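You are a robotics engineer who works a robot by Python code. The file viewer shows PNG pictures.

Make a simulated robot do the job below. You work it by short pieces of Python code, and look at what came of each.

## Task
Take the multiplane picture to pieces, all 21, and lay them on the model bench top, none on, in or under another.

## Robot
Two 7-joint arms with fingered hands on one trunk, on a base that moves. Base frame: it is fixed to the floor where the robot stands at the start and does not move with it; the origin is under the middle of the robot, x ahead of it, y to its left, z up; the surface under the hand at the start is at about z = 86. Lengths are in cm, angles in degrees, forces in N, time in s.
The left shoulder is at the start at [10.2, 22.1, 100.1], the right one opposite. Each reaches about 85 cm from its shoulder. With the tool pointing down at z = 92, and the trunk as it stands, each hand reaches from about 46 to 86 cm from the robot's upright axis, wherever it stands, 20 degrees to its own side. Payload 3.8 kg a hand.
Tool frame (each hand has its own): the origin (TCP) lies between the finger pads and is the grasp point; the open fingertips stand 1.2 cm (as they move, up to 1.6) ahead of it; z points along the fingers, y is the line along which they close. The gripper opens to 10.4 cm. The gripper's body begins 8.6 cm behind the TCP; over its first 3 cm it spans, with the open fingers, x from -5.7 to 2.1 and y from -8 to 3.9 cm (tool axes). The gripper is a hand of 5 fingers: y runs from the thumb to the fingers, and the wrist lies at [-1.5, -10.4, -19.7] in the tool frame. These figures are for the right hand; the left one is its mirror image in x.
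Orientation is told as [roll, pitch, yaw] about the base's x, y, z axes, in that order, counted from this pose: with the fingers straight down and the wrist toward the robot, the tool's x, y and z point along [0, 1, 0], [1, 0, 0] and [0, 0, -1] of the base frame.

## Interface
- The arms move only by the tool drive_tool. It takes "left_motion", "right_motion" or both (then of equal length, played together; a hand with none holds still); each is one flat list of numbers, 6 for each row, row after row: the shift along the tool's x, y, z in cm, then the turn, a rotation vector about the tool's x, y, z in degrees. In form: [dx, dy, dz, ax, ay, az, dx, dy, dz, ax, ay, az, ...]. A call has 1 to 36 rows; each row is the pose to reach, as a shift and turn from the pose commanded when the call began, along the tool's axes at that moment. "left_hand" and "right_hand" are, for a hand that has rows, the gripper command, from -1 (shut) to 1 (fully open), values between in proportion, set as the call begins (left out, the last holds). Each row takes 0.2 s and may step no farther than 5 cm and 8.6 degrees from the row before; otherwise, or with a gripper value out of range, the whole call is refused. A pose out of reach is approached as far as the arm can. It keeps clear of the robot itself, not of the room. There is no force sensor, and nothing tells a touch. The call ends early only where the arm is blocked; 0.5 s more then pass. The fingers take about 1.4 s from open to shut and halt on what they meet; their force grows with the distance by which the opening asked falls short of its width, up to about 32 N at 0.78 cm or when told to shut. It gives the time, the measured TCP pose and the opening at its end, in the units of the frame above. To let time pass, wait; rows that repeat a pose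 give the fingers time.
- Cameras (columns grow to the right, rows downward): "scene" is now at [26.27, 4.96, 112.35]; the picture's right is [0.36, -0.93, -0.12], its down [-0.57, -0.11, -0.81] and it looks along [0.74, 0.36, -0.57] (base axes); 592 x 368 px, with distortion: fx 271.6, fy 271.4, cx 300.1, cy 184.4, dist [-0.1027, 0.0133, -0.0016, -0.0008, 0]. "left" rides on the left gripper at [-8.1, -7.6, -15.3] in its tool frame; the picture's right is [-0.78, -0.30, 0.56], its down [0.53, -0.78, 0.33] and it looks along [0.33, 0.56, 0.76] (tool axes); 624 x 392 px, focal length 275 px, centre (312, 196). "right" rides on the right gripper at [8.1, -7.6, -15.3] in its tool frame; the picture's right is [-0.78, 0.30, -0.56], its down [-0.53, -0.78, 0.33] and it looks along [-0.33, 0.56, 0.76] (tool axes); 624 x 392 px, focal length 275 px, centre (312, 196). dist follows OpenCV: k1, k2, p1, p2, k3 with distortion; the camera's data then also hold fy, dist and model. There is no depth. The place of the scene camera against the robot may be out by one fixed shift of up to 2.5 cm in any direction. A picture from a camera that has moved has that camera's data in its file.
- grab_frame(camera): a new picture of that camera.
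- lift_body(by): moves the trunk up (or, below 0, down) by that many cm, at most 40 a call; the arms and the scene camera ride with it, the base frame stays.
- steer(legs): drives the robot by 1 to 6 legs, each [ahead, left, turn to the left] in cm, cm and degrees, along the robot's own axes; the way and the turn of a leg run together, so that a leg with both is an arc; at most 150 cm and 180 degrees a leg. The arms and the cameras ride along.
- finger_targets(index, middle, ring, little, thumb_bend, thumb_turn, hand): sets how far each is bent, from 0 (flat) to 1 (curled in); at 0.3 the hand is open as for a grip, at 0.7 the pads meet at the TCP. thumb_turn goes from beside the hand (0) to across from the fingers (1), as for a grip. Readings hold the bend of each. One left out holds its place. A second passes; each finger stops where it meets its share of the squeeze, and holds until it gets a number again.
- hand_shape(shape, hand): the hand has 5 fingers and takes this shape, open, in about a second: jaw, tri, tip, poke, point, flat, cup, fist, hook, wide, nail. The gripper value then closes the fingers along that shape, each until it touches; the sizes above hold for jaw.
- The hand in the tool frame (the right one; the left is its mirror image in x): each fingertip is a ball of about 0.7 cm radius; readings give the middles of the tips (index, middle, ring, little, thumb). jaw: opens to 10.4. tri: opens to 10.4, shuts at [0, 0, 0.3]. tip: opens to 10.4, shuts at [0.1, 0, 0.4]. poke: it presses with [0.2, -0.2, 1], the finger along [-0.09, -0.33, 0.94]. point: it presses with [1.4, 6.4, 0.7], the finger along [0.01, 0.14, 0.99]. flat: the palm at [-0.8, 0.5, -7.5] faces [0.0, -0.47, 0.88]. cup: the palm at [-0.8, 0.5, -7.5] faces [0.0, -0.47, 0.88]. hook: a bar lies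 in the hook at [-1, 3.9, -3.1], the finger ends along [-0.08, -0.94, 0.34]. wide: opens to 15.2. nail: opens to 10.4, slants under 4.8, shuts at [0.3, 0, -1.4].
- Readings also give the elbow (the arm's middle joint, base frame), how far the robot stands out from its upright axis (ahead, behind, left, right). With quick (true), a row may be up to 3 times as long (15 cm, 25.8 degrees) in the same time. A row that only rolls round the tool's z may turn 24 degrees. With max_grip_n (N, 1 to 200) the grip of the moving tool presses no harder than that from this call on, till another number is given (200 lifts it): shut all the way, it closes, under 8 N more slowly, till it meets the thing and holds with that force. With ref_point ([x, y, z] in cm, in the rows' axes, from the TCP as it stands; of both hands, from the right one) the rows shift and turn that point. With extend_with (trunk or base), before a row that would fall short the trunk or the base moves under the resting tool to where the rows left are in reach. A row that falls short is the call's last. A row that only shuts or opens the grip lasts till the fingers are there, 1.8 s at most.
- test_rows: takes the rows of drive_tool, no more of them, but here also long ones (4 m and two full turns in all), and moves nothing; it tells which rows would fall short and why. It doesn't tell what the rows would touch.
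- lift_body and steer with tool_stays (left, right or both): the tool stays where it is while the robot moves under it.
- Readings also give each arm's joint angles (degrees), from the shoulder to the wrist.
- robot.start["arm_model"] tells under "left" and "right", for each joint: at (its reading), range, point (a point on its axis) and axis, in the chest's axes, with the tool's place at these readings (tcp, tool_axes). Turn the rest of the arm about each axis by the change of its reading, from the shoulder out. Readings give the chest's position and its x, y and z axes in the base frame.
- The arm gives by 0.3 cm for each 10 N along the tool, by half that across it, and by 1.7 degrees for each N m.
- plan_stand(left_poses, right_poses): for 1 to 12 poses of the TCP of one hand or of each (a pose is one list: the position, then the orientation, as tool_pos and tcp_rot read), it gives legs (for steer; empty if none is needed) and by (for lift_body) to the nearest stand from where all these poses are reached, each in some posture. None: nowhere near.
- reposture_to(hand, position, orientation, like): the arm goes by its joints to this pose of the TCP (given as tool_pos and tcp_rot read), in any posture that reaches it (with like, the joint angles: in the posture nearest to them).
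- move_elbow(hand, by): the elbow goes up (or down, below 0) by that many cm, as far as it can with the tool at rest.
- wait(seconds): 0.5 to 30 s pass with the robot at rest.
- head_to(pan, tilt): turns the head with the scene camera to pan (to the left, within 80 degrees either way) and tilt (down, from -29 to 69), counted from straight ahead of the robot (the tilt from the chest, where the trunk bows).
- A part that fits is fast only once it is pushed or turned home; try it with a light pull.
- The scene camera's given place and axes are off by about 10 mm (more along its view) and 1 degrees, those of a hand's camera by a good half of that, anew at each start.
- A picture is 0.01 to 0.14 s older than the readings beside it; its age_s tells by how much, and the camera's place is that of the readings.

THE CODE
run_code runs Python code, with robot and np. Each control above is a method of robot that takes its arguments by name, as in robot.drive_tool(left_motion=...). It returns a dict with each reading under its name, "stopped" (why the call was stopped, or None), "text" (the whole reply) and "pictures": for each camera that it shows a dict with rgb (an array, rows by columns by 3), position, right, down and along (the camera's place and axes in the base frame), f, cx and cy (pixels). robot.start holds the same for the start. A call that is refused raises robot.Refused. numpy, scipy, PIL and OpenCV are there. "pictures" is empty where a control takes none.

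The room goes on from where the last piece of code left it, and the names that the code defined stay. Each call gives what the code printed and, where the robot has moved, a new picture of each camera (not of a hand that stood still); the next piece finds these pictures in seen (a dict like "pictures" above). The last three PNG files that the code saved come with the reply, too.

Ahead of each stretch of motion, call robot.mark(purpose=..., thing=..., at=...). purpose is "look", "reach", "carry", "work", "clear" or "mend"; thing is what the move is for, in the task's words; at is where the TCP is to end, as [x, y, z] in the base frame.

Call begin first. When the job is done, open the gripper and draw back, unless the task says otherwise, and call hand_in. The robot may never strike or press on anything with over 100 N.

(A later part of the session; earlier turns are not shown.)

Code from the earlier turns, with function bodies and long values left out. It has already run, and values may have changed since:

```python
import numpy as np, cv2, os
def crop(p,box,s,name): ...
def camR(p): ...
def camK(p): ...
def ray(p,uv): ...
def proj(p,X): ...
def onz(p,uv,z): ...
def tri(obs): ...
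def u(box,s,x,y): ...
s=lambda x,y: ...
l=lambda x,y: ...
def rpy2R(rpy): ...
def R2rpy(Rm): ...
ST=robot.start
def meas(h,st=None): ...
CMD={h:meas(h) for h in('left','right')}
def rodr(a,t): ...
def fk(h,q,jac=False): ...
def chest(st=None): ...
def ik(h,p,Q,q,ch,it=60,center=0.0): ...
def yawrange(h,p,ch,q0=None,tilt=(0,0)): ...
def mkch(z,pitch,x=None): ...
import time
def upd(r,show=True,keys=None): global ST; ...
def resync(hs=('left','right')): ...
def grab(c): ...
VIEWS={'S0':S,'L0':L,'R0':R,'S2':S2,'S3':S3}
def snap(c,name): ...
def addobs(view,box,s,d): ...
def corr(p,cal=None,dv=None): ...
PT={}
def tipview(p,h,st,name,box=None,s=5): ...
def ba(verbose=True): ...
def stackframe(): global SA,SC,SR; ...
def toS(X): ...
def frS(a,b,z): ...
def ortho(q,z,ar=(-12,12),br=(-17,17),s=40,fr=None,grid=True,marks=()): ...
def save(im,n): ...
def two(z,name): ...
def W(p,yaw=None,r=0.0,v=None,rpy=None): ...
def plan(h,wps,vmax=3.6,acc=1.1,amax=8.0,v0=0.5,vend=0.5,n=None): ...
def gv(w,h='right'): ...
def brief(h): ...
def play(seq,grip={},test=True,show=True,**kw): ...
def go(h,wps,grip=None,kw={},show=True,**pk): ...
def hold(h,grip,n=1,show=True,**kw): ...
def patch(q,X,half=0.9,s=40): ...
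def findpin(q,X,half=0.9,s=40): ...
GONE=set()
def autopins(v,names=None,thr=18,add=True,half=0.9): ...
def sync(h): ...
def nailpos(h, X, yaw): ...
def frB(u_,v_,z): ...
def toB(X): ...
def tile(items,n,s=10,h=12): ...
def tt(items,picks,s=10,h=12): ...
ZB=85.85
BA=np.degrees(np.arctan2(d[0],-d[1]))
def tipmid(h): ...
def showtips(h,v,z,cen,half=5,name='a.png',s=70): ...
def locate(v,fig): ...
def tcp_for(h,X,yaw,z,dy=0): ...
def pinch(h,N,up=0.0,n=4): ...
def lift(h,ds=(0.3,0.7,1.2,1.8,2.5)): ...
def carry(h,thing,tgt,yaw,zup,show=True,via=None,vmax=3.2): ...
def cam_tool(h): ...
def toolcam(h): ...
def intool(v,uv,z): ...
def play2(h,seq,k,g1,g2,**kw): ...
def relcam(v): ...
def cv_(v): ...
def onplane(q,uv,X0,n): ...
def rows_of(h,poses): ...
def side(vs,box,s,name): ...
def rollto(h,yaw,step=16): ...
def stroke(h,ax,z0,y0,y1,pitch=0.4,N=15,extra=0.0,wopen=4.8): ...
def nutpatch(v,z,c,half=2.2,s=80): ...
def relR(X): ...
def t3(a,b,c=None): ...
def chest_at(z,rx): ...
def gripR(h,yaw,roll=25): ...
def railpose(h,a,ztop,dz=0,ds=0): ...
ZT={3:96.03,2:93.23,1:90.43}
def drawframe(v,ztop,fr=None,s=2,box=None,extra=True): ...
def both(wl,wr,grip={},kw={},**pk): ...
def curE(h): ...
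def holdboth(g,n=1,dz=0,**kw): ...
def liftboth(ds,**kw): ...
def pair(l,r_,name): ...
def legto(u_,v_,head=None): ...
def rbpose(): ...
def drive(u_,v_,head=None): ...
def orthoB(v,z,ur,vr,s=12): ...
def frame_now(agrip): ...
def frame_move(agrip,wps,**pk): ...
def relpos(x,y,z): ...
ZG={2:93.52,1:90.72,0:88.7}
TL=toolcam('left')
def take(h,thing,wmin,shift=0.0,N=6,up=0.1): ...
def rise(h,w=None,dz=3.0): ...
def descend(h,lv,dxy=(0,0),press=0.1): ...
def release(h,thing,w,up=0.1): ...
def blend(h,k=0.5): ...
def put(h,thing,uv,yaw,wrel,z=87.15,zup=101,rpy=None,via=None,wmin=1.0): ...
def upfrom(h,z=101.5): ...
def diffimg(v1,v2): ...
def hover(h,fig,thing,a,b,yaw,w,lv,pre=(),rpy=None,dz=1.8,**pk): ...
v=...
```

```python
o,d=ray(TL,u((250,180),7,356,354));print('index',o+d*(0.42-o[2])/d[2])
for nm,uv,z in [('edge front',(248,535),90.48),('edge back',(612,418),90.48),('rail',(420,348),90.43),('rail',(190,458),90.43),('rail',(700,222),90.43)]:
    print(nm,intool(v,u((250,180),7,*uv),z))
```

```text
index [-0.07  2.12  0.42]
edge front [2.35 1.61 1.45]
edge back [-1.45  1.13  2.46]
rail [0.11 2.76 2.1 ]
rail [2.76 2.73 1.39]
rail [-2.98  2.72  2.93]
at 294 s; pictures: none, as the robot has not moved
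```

```python
descend('left',1,(0.12,-0.15),press=0.1)
take('left','lighthouse figure',1.6,shift=0.1)
```

```text
left pos [61.63 30.15 90.92] S [ 1.34 10.78 90.92] rot [-15.1, 0.0, 96.5] err [-0.03 -0.02  0.3 ] open 3.08 t 295.1
   tips ([-0.03, 2.21, 0.37], [0.02, -2.23, 0.28]) bend [0.58, 0.93, 0.95, 0.96, 0.59, 1.0]
left pos [61.64 30.3  90.87] S [ 1.37 10.93 90.87] rot [-15.0, 0.1, 96.5] err [-0.    0.03  0.15] open 1.91 t 296.4
   tips ([0.01, 2.06, 0.44], [-0.07, -1.39, 0.35]) bend [0.6, 0.93, 0.95, 0.96, 0.66, 1.0]
left pos [61.59 30.35 92.65] S [ 1.32 10.99 92.65] rot [-15.0, -0.2, 96.5] err [-0.05  0.08 -0.07] open 1.76 t 297.8
   tips ([-0.1, 1.91, 0.38], [0.02, -1.28, 0.36]) bend [0.6, 1.0, 1.0, 1.0, 0.66, 1.0]
at 298 s; pictures: scene, left, a.png
```

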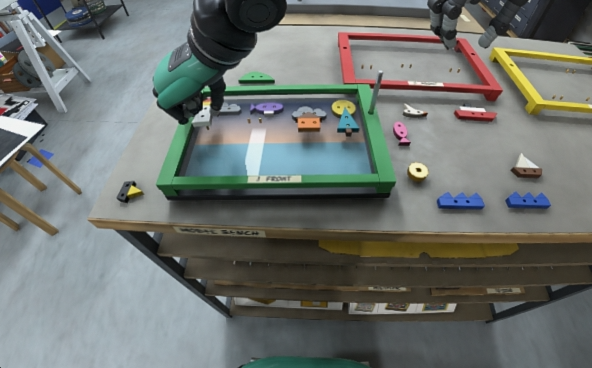

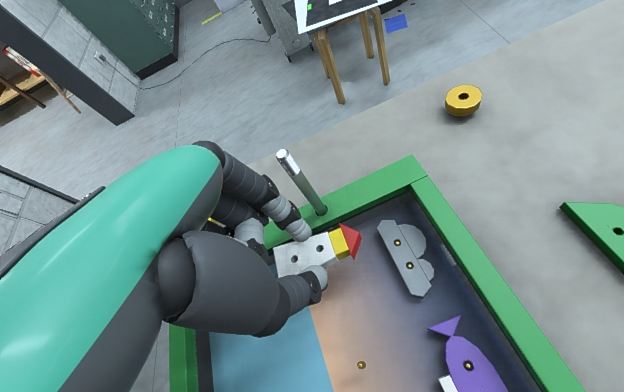

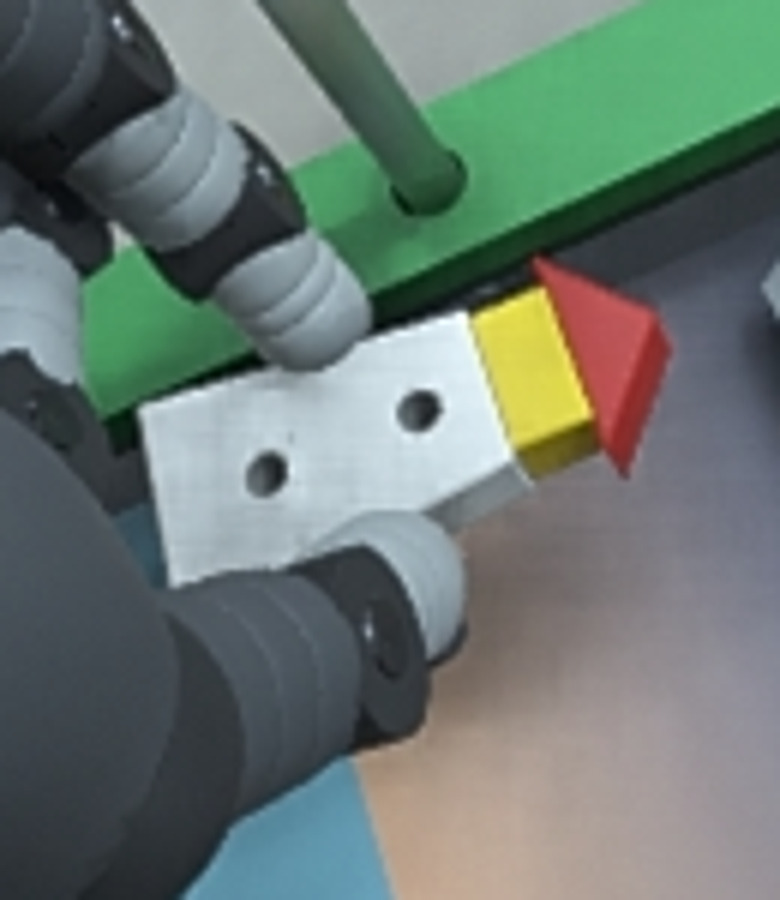

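```python
GONE.add('light')
put('left','lighthouse figure',(11.6,4.5),0,4.2,z=87.27,zup=102.5,rpy=[-15,0,BA])
```

```text
left pos [56.36 41.89 87.97] S [-2.57 23.04 87.97] rot [-14.9, -0.3, 3.4] err [-0.09 -0.01  0.7 ] open 0.02 t 302.9
   tips ([-0.24, 0.61, 0.43], [0.01, -0.31, 0.25]) bend [0.69, 0.99, 1.0, 1.0, 0.7, 1.0]
Traceback (most recent call last):
  File "code98", line 3, in <module>
    put('left','lighthouse figure',(11.6,4.5),0,4.2,z=87.27,zup=102.5,rpy=[-15,0,BA])
    ~~~^^^^^^^^^^^^^^^^^^^^^^^^^^^^^^^^^^^^^^^^^^^^^^^^^^^^^^^^^^^^^^^^^^^^^^^^^^^^^^
  File "code83", line 11, in put
    assert ST[h+'_opening']>w0-0.6,'lost'
           ^^^^^^^^^^^^^^^^^^^^^^^
AssertionError: lost
at 303 s; pictures: scene, left
```

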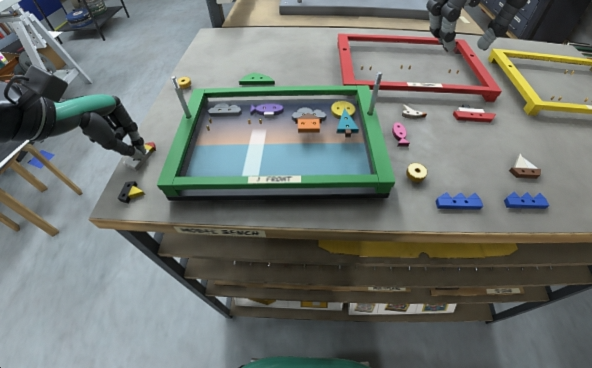

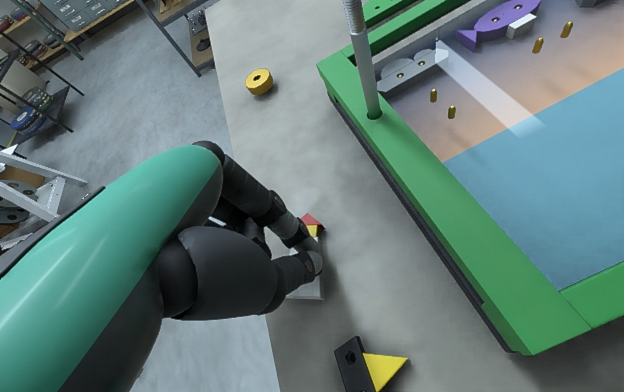

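```python
robot.mark(purpose='mend',thing='lighthouse figure',at=list((CMD['left'][0]+[0,0,6]).round(1)))
p=CMD['left'][0].copy();e=curE('left')
play({'left':[(p+[0,0,d],e) for d in(0.8,1.6,2.8,4.2,5.5,6.2)]},test=False)
time.sleep(0.4);snap('left','L21');snap('scene','S21')
save(np.hstack([orthoB('L21',ZB+0.9,(0,24),(-2,14),35),orthoB('S21',ZB+0.9,(0,24),(-2,14),35)]),'a.png')
crop(VIEWS['L21'],(260,190,440,392),5,'b.png')
```

```text
left pos [56.33 41.85 93.58] S [-2.61 23.01 93.58] rot [-14.8, 0.0, 3.5] err [-0.12 -0.05  0.11] open 0.02 t 304.5
   tips ([-0.24, 0.61, 0.43], [0.01, -0.31, 0.25]) bend [0.69, 1.0, 1.0, 1.0, 0.7, 1.0]
at 305 s; pictures: scene, left, a.png, b.png
```

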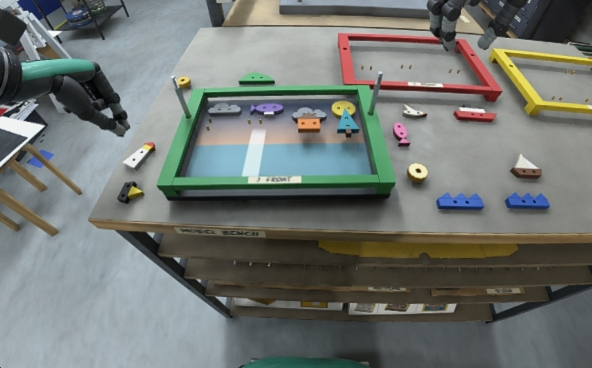

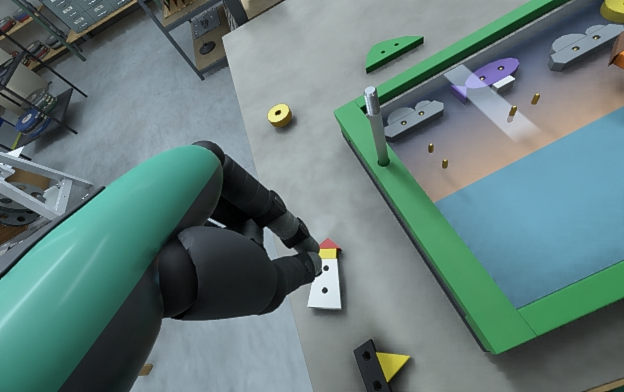

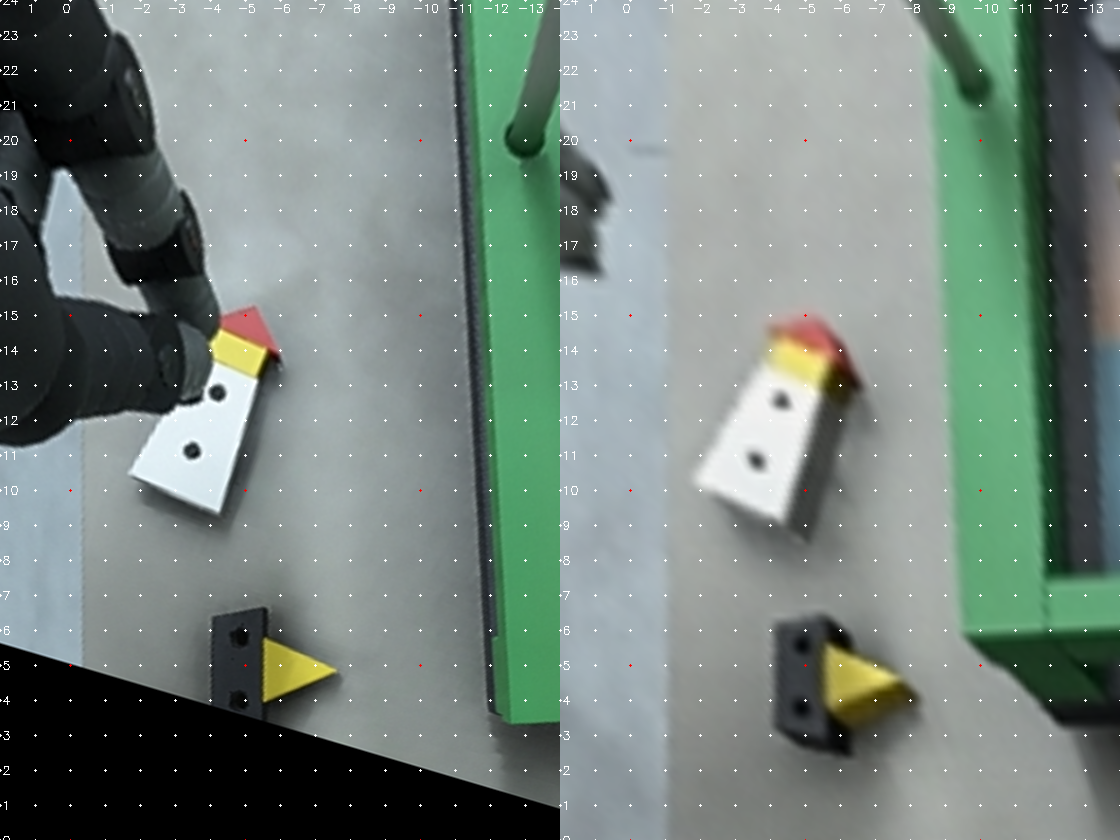

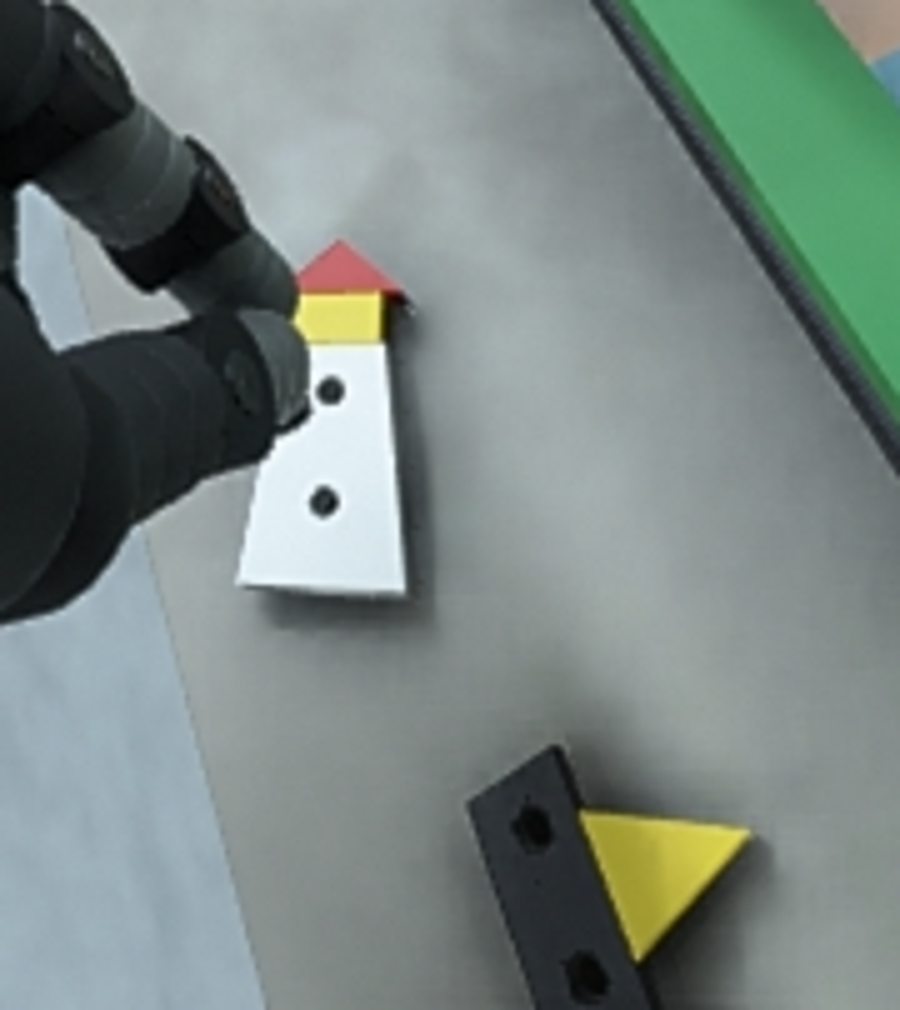

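```python
for c in('scene','left','right'): snap(c,'n_'+c)
save(cv2.resize(VIEWS['n_scene']['rgb'],None,fx=2.2,fy=2.2,interpolation=cv2.INTER_CUBIC),'a.png')
save(cv2.resize(VIEWS['n_right']['rgb'],None,fx=2,fy=2,interpolation=cv2.INTER_CUBIC),'b.png')
save(ortho(cv_('n_right'),90.6,(-12,12),(-17,17),32),'c.png')
for h in('left','right'): brief(h)
print(ST['left_shape'],ST['right_shape'])
print(PT if len(str(PT))<3000 else str(PT)[:3000])
```

```text
left pos [56.33 41.85 93.58] S [-2.61 23.01 93.58] rot [-14.8, 0.0, 3.5] err [-0.12 -0.05  0.11] open 0.02 t 304.5
   tips ([-0.24, 0.61, 0.43], [0.01, -0.31, 0.25]) bend [0.69, 1.0, 1.0, 1.0, 0.7, 1.0]
right pos [ 65.21  -4.74 104.02] S [  0.96 -24.29 104.02] rot [-0.1, -0.1, 96.4] err [ 0.21 -0.08 -0.08] open 3.56 t 304.5
   tips [[0.89, 2.36, 0.42], [-0.91, 2.37, 0.44], [-2.44, -0.71, -5.49], [-3.61, -0.86, -6.19], [0.0, -2.48, 0.31]] bend [0.57, 0.57, 0.95, 0.96, 0.56, 1.0]
tip tri
{'yFL': array([48.82, 33.84, 96.02]), 'yBL': array([70.6 , 36.49, 96.01]), 'yBR': array([74.21,  4.66, 96.02]), 'nutR': array([66.2 ,  4.87, 97.63]), 'nutL': array([62.87, 34.41, 97.64]), 'bird1': array([65.16, 19.44, 96.12]), 'bird2': array([65.37, 17.65, 96.11]), 'waveR1': array([54.89, 10.63, 96.11]), 'waveR2': array([55.08,  8.85, 96.12]), 'waveL1': array([52.9 , 28.29, 96.11]), 'waveL2': array([53.09, 26.52, 96.12]), 'fish1': array([54.26, 19.82, 96.12]), 'fish2': array([54.46, 18.02, 96.12]), 'sail1': array([58.39, 11.64, 93.31]), 'sail2': array([58.59,  9.84, 93.3 ]), 'steam1': array([58.03, 22.05, 93.3 ]), 'steam2': array([58.22, 20.27, 93.31]), 'buoy1': array([56.04, 30.48, 93.29]), 'buoy2': array([56.25, 28.68, 93.31]), 'tree1': array([64.43,  8.8 , 90.52]), 'tree2': array([62.65,  8.6 , 90.53]), 'house1': array([62.58, 15.53, 90.53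]), 'house2': array([62.78, 13.74, 90.53]), 'hill1': array([62.81, 24.2 , 90.52]), 'hill2': array([63.  , 22.41, 90.53]), 'sun1': array([69.44,  9.96, 88.52]), 'sun2': array([69.63,  8.17, 88.52]), 'cloudR1': array([67.16, 15.85, 88.52]), 'cloudR2': array([67.36, 14.08, 88.52]), 'air1': array([68.36, 23.01, 88.52]), 'air2': array([68.58, 21.22, 88.5 ]), 'cloudL2': array([67.47, 29.15, 88.51]), 'yiFL': array([50.52, 31.81, 96.01]), 'yiFR': array([53.56,  4.56, 96.01]), 'yFR': array([52.42,  2.15, 96.03]), 'cloudL1': array([67.27, 30.94, 88.52]), 'yiBL': array([69.52, 33.97, 96.  ]), 'light1': array([62.58, 30.71, 90.53]), 'light2': array([60.78, 30.5 , 90.54]), 'bFR': array([52.48,  2.22, 86.56]), 'bFL': array([48.91, 33.89, 86.56]), 'yiBR': array([72.62,  6.83, 95.97])}
at 305 s; pictures: a.png, b.png, c.png
```

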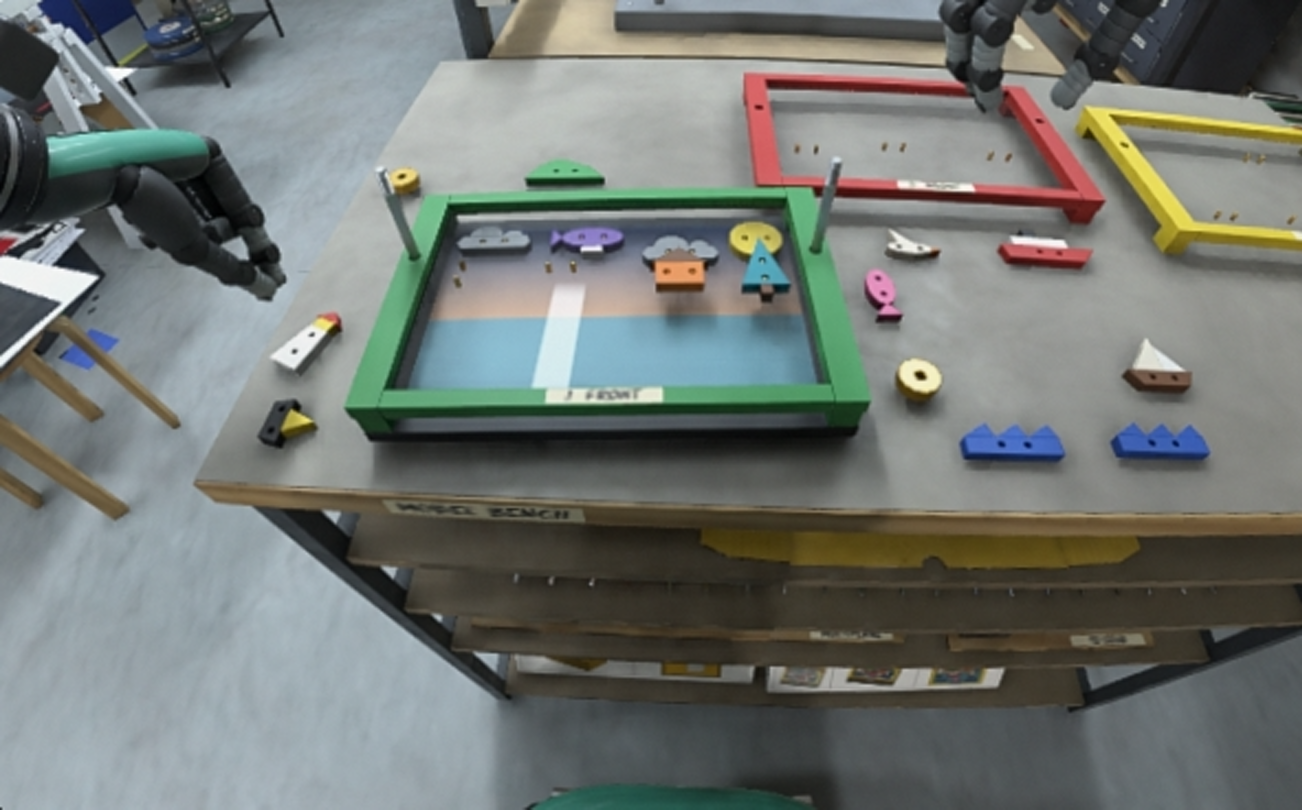

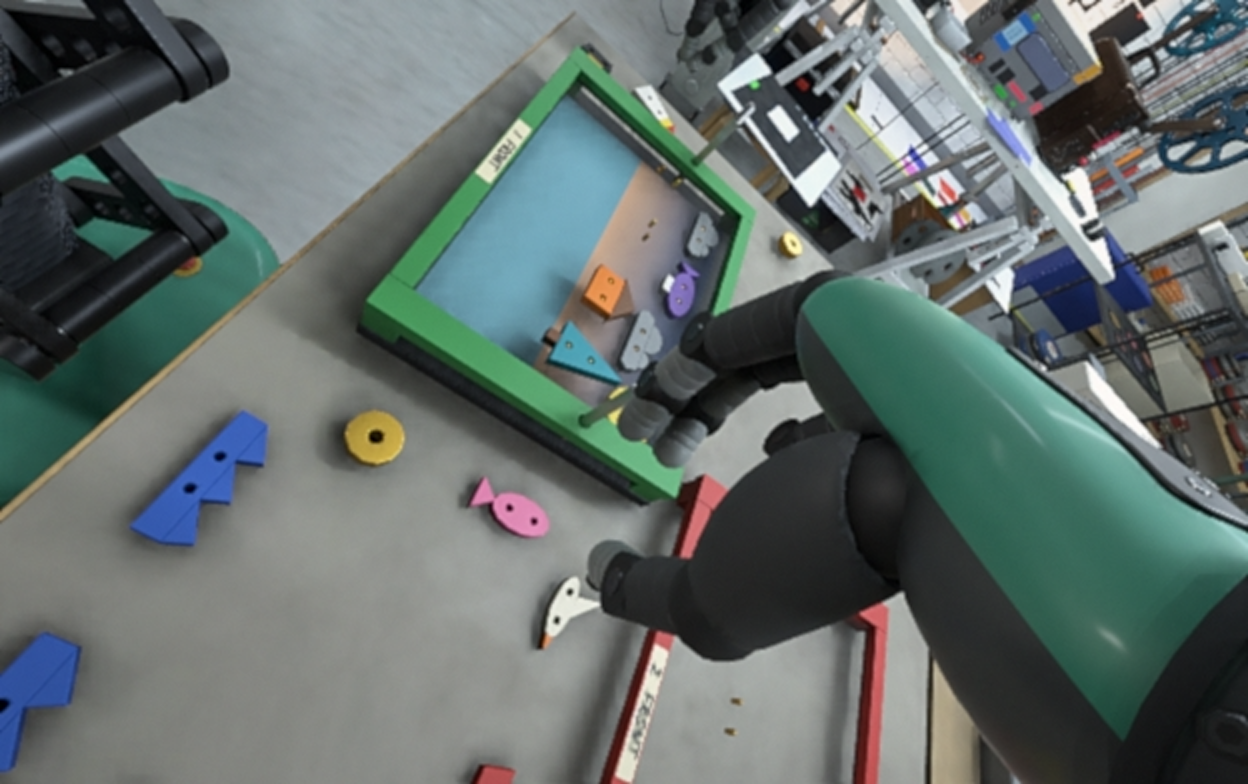

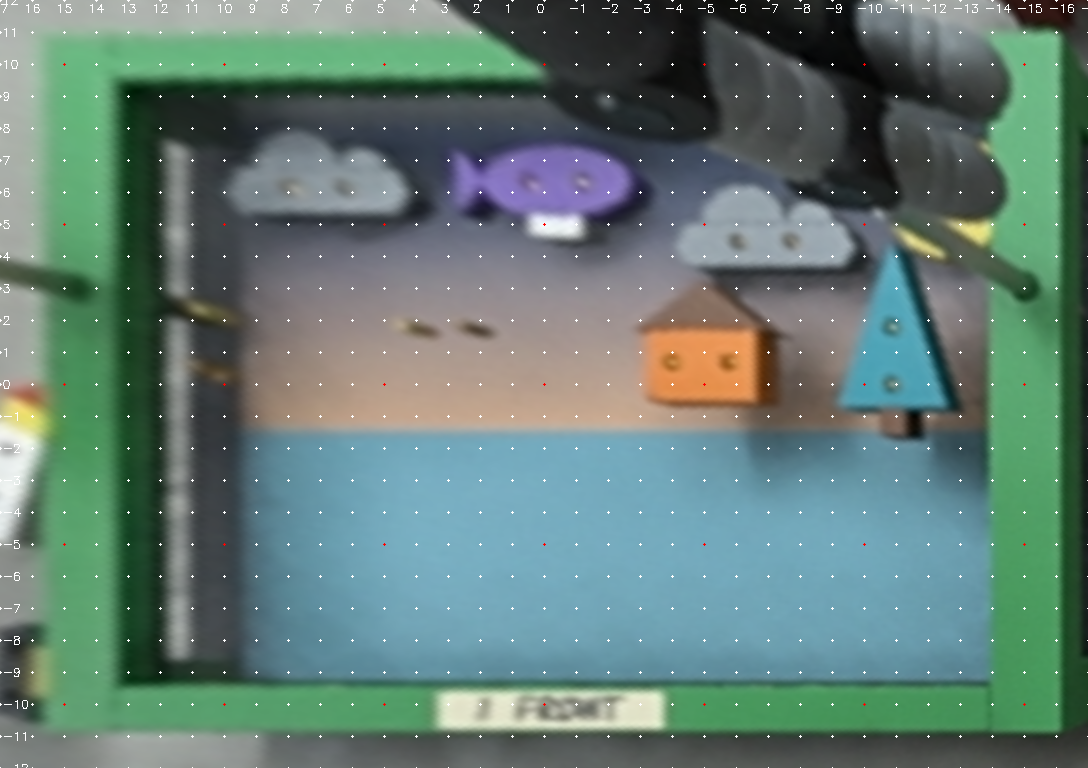

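```python
h='right'
robot.mark(purpose='reach',thing='house',at=list(frS(0.65,-4.75,ZG[1]).round(1)))
upd(robot.hand_shape(shape='tip',hand='right'),False)
sync(h)
v,off=hover(h,'house','house',0.65,-4.75,90,4.6,1)
showtips(h,v,90.55,(0.65,-4.75))
```

```text
right pos [62.58 14.9  92.34] S [ 0.57 -4.48 92.34] rot [0.0, 0.0, 96.4] err [-0.11  0.26 -0.18] open 4.59 t 307.9
   tips ([0.02, 3.05, 0.42], [0.01, -3.05, 0.28]) bend [0.52, 0.93, 0.95, 0.96, 0.52, 1.0]
house pin offsets [array([-0.05, -0.03]), array([-0.05, -0.  ])]
target - tool [ 0.03 -0.28]
tips in S [array([ 0.55, -1.43, 91.92]), array([ 0.55, -7.53, 92.06])]
at 308 s; pictures: scene, right, a.png
```

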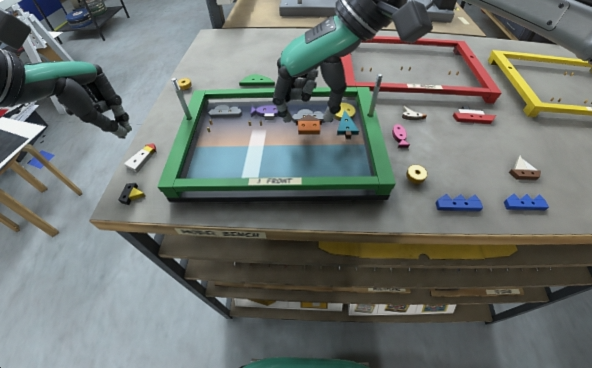

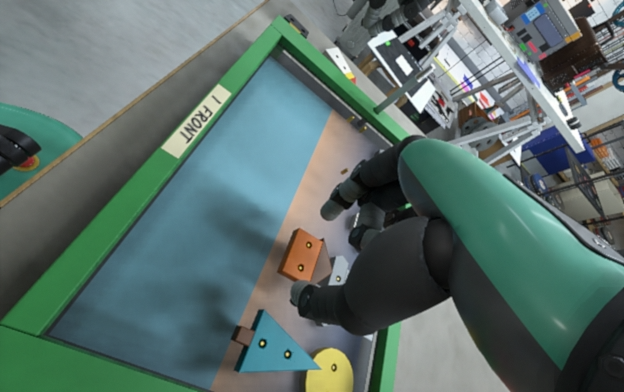

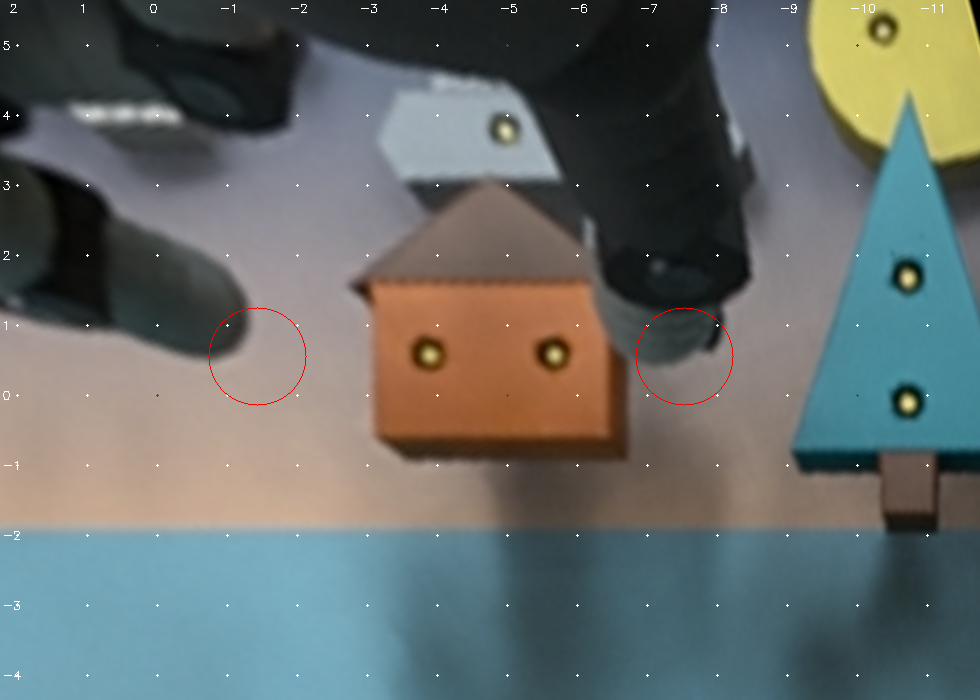

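```python
descend(h,1,(0.03,-0.26),0.0)
take(h,'house',2.6)
print(ST['right_opening'])
```

```text
right pos [62.57 14.43 90.82] S [ 0.5  -4.94 90.82] rot [-0.1, -0.1, 96.4] err [-0.18  0.05  0.1 ] open 4.61 t 308.8
   tips ([0.02, 3.05, 0.42], [0.01, -3.05, 0.28]) bend [0.52, 0.93, 0.95, 0.96, 0.52, 1.0]
right pos [62.58 14.45 90.83] S [ 0.52 -4.92 90.83] rot [-0.1, 0.0, 96.4] err [-0.17  0.07  0.01] open 3.17 t 310.1
   tips ([0.01, 2.21, 0.32], [-0.06, -2.23, 0.3]) bend [0.58, 0.94, 0.96, 0.97, 0.58, 1.0]
right pos [62.79 14.52 92.73] S [ 0.73 -4.88 92.73] rot [-0.1, -0.1, 96.4] err [ 0.04  0.14 -0.09] open 2.94 t 311.4
   tips ([0.01, 2.21, 0.32], [-0.06, -2.23, 0.3]) bend [0.58, 1.0, 1.0, 1.0, 0.59, 1.0]
2.94
at 311 s; pictures: scene, right, a.png
```

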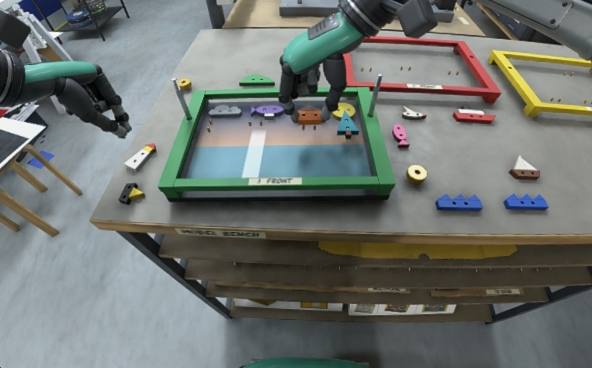

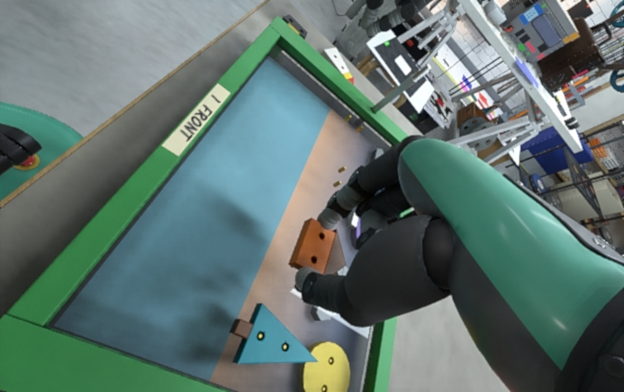

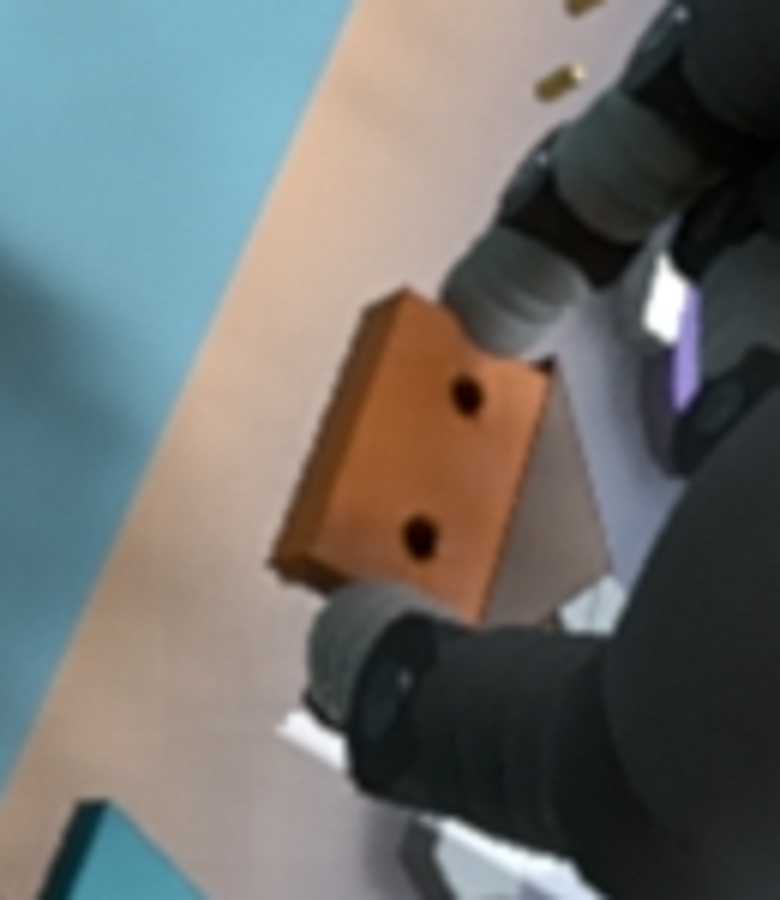

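```python
snap('right','hh');snap('scene','hs')
crop(VIEWS['hh'],(274,200,354,300),10,'a.png')
crop(VIEWS['hs'],(275,90,345,135),14,'b.png')
print(ST['right_opening'])
```

```text
2.94
at 311 s; pictures: a.png, b.png
```

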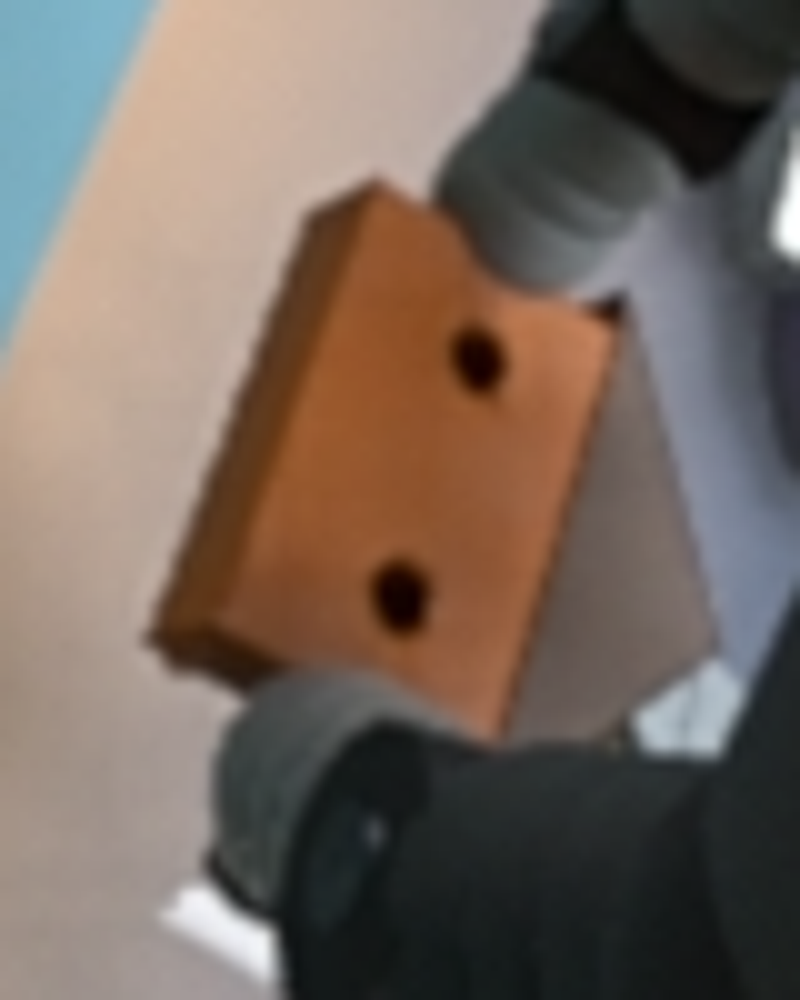

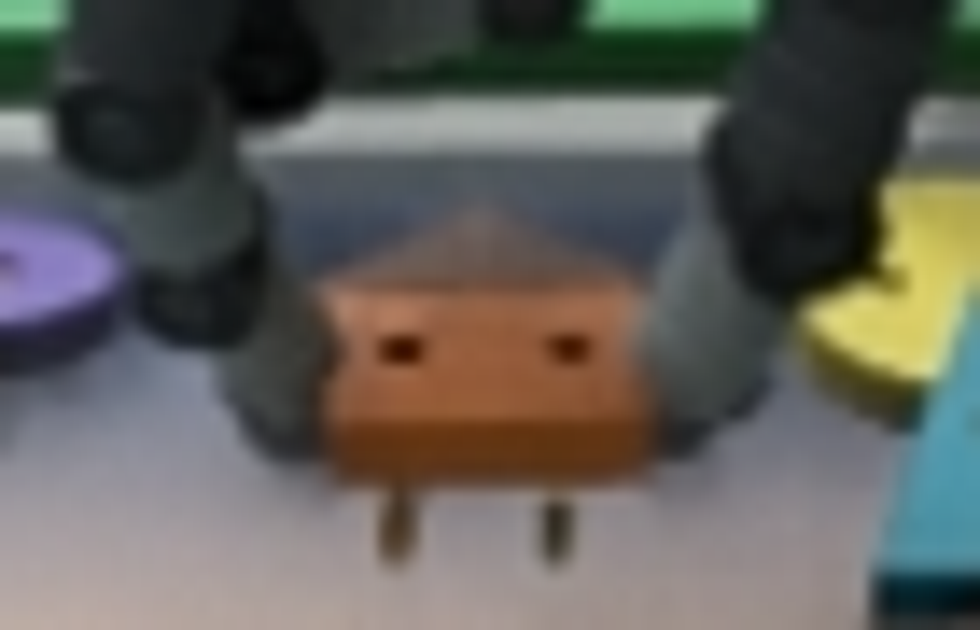

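```python
def px(x,y,box,s): return (box[0]+x/s-.5,box[1]+y/s-.5)
box=(274,200,354,300)
for n,(x,y) in dict(FL=(378,178),FR=(215,618),h1=(478,358),h2=(400,597),apex=(722,652),eL=(625,295)).items():
    print(n,intool('hh',px(x,y,box,10),92.5))
save(orthoB('hs',86.9,(0,30),(42,78),25),'a.png')
```

```text
FL [1.24 1.69 0.23]
FR [ 1.23 -1.63  0.23]
h1 [0.06 0.92 0.23]
h2 [ 0.05 -0.88  0.23]
apex [-2.49  0.01  0.23]
eL [-0.91  2.01  0.24]
at 311 s; pictures: a.png
```

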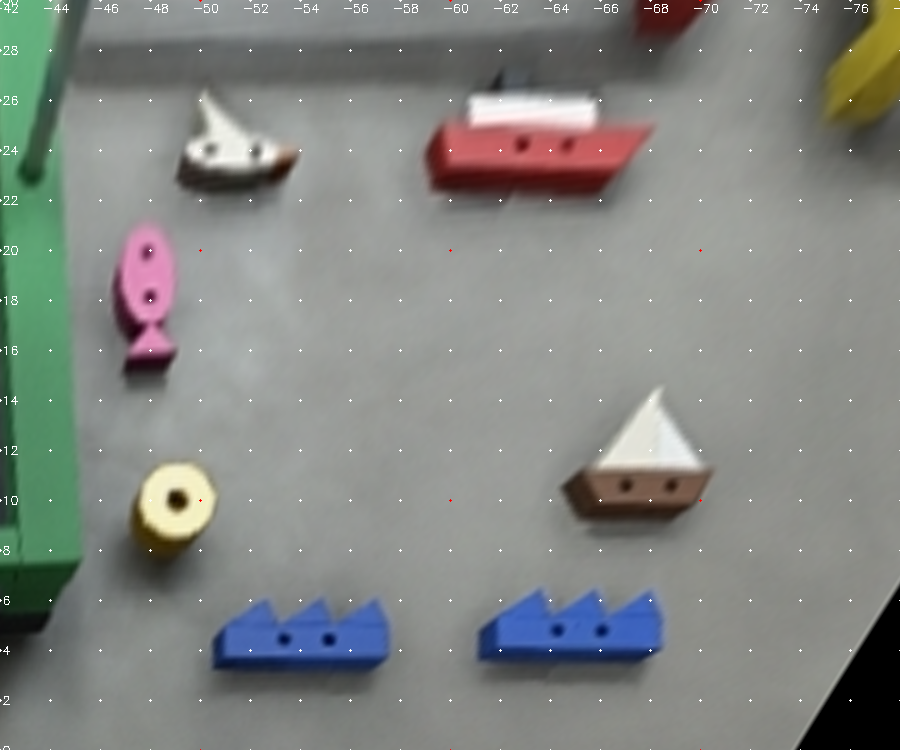

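```python
GONE.add('house')
def put2(h,thing,uv,e,wrel,via,z=87.22,zc=None,vmax=3.0):
    w0=ST[h+'_opening'];assert w0>1.0
    blend(h);tgt=frB(uv[0],uv[1],z);robot.mark(purpose='carry',thing=thing,at=list(tgt.round(1)))
    zc=zc or CMD[h][0][2]
    go(h,list(via)+[W([tgt[0],tgt[1],zc],rpy=e,r=3),W(tgt+[0,0,1.3],r=0.4),W(tgt,v=0.5)],vend=0.25,vmax=vmax)
    assert ST[h+'_opening']>w0-0.6,'lost'
    release(h,thing,wrel,up=0.08)
    assert ST[h+'_opening']>wrel-0.7,'not open'
    time.sleep(0.2);v='put_'+thing;snap(h,v)
    crop(VIEWS[v],(240,170,390,340) if h=='left' else (234,160,384,330),5,'b.png')
put2('right','house',(10.5,56.5),[0,0,BA+90],5.0,[W(frS(-6,-7.5,93.0),r=4)],z=87.2,zc=92.6)
```

```text
right pos [ 58.28 -10.05  87.18] S [ -6.52 -28.78  87.18] rot [0.0, 0.3, 93.4] err [-0.15  0.03 -0.02] open 2.94 t 314.9
   tips ([0.01, 2.21, 0.32], [-0.06, -2.23, 0.3]) bend [0.58, 1.0, 1.0, 1.0, 0.59, 1.0]
right pos [ 58.29 -10.21  87.26] S [ -6.53 -28.94  87.26] rot [0.0, 0.3, 93.4] err [-0.14 -0.13 -0.02] open 4.91 t 316.8
   tips ([0.02, 3.19, 0.42], [0.05, -3.35, 0.34]) bend [0.51, 0.93, 0.95, 0.96, 0.51, 1.0]
at 317 s; pictures: scene, right, b.png
```

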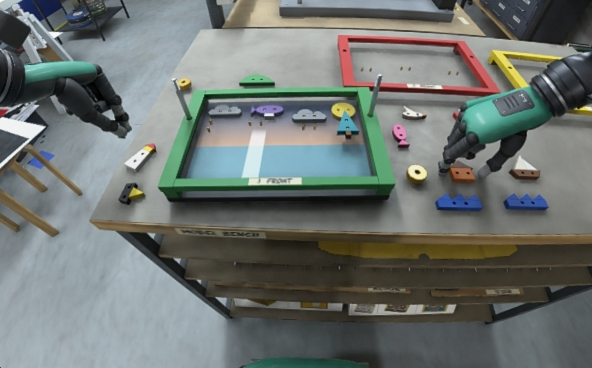

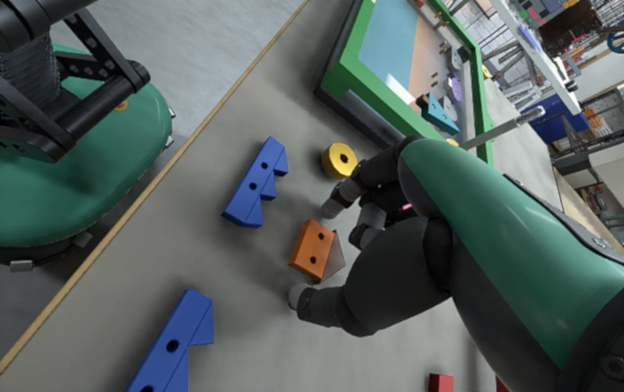

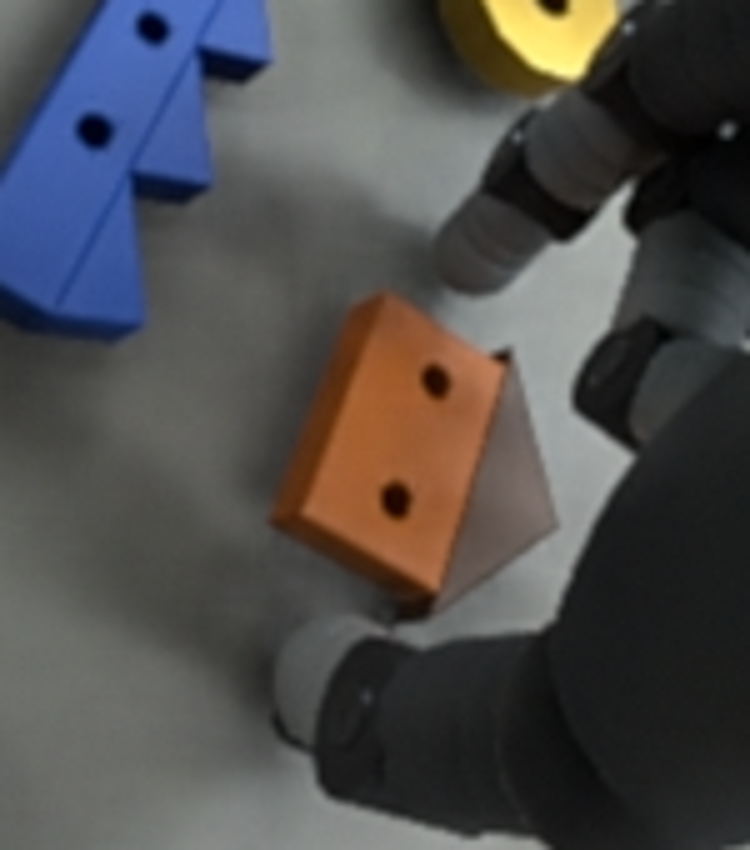

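```python
AG=-3.7
pl,el=railpose('left',AG,ZT[1],dz=2.6);pr,er=railpose('right',AG,ZT[1],dz=2.6)
robot.mark(purpose='reach',thing='green frame',at=list(railpose('right',AG,ZT[1])[0].round(1)))
sync('left')
p=CMD['right'][0].copy()
both([W(frS(-4.2,22.5,95.0),rpy=el)],[W(p+[0,0,3.0],r=1.5),W(frS(-4.5,-24,95.0),rpy=er)])
upd(robot.hand_shape(shape='tri',hand='left'),False)
upd(robot.hand_shape(shape='tri',hand='right'),False)
both([W(frS(AG,15.3,95.0),r=2),W(pl)],[W(frS(AG,-15.3,95.0),r=2),W(pr)],grip={'left':gv(4.2,'left'),'right':gv(4.2,'right')},vmax=2.2)
time.sleep(0.3)
snap('left','L22');snap('right','R44')
save(drawframe('L22',ZT[1]),'a.png');save(drawframe('R44',ZT[1]),'b.png')
print(toS(pl),toS(pr))
```

```text
left pos [54.98 41.27 94.91] S [-4.01 22.58 94.91] rot [0.2, -26.4, -83.5] err [ 0.18  0.1  -0.09] open 0.02 t 320.1
   tips ([-0.24, 0.61, 0.43], [0.01, -0.31, 0.25]) bend [0.69, 1.0, 1.0, 1.0, 0.7, 1.0]
right pos [59.55 -5.14 95.02] S [ -4.7  -24.05  95.02] rot [0.3, -25.9, 96.2] err [-0.2  -0.07  0.02] open 4.92 t 320.1
   tips ([0.02, 3.19, 0.42], [0.05, -3.35, 0.34]) bend [0.51, 0.93, 0.95, 0.96, 0.51, 1.0]
left pos [56.2  33.87 92.56] S [-3.63 15.09 92.56] rot [0.1, -26.3, -83.5] err [ 0.06  0.1  -0.07] open 4.22 t 323.7
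   tips [[-0.88, 2.75, 0.42], [0.88, 2.84, 0.38], [2.51, -0.7, -5.6], [3.53, -0.9, -6.28], [0.01, -2.88, 0.17]] bend [0.54, 0.54, 0.95, 0.96, 0.54, 1.0]
right pos [59.41  3.95 92.56] S [ -3.82 -15.    92.56] rot [0.3, -25.9, 96.2] err [-0.12 -0.01 -0.07] open 4.17 t 323.7
   tips [[0.78, 2.85, 0.4], [-0.9, 2.74, 0.47], [-2.49, -0.73, -5.45], [-3.61, -0.84, -6.2], [-0.01, -2.77, 0.33]] bend [0.54, 0.54, 0.95, 0.96, 0.54, 1.0]
[-3.7  15.   92.63] [ -3.7  -15.    92.63]
at 324 s; pictures: scene, right, left, a.png, b.png
```

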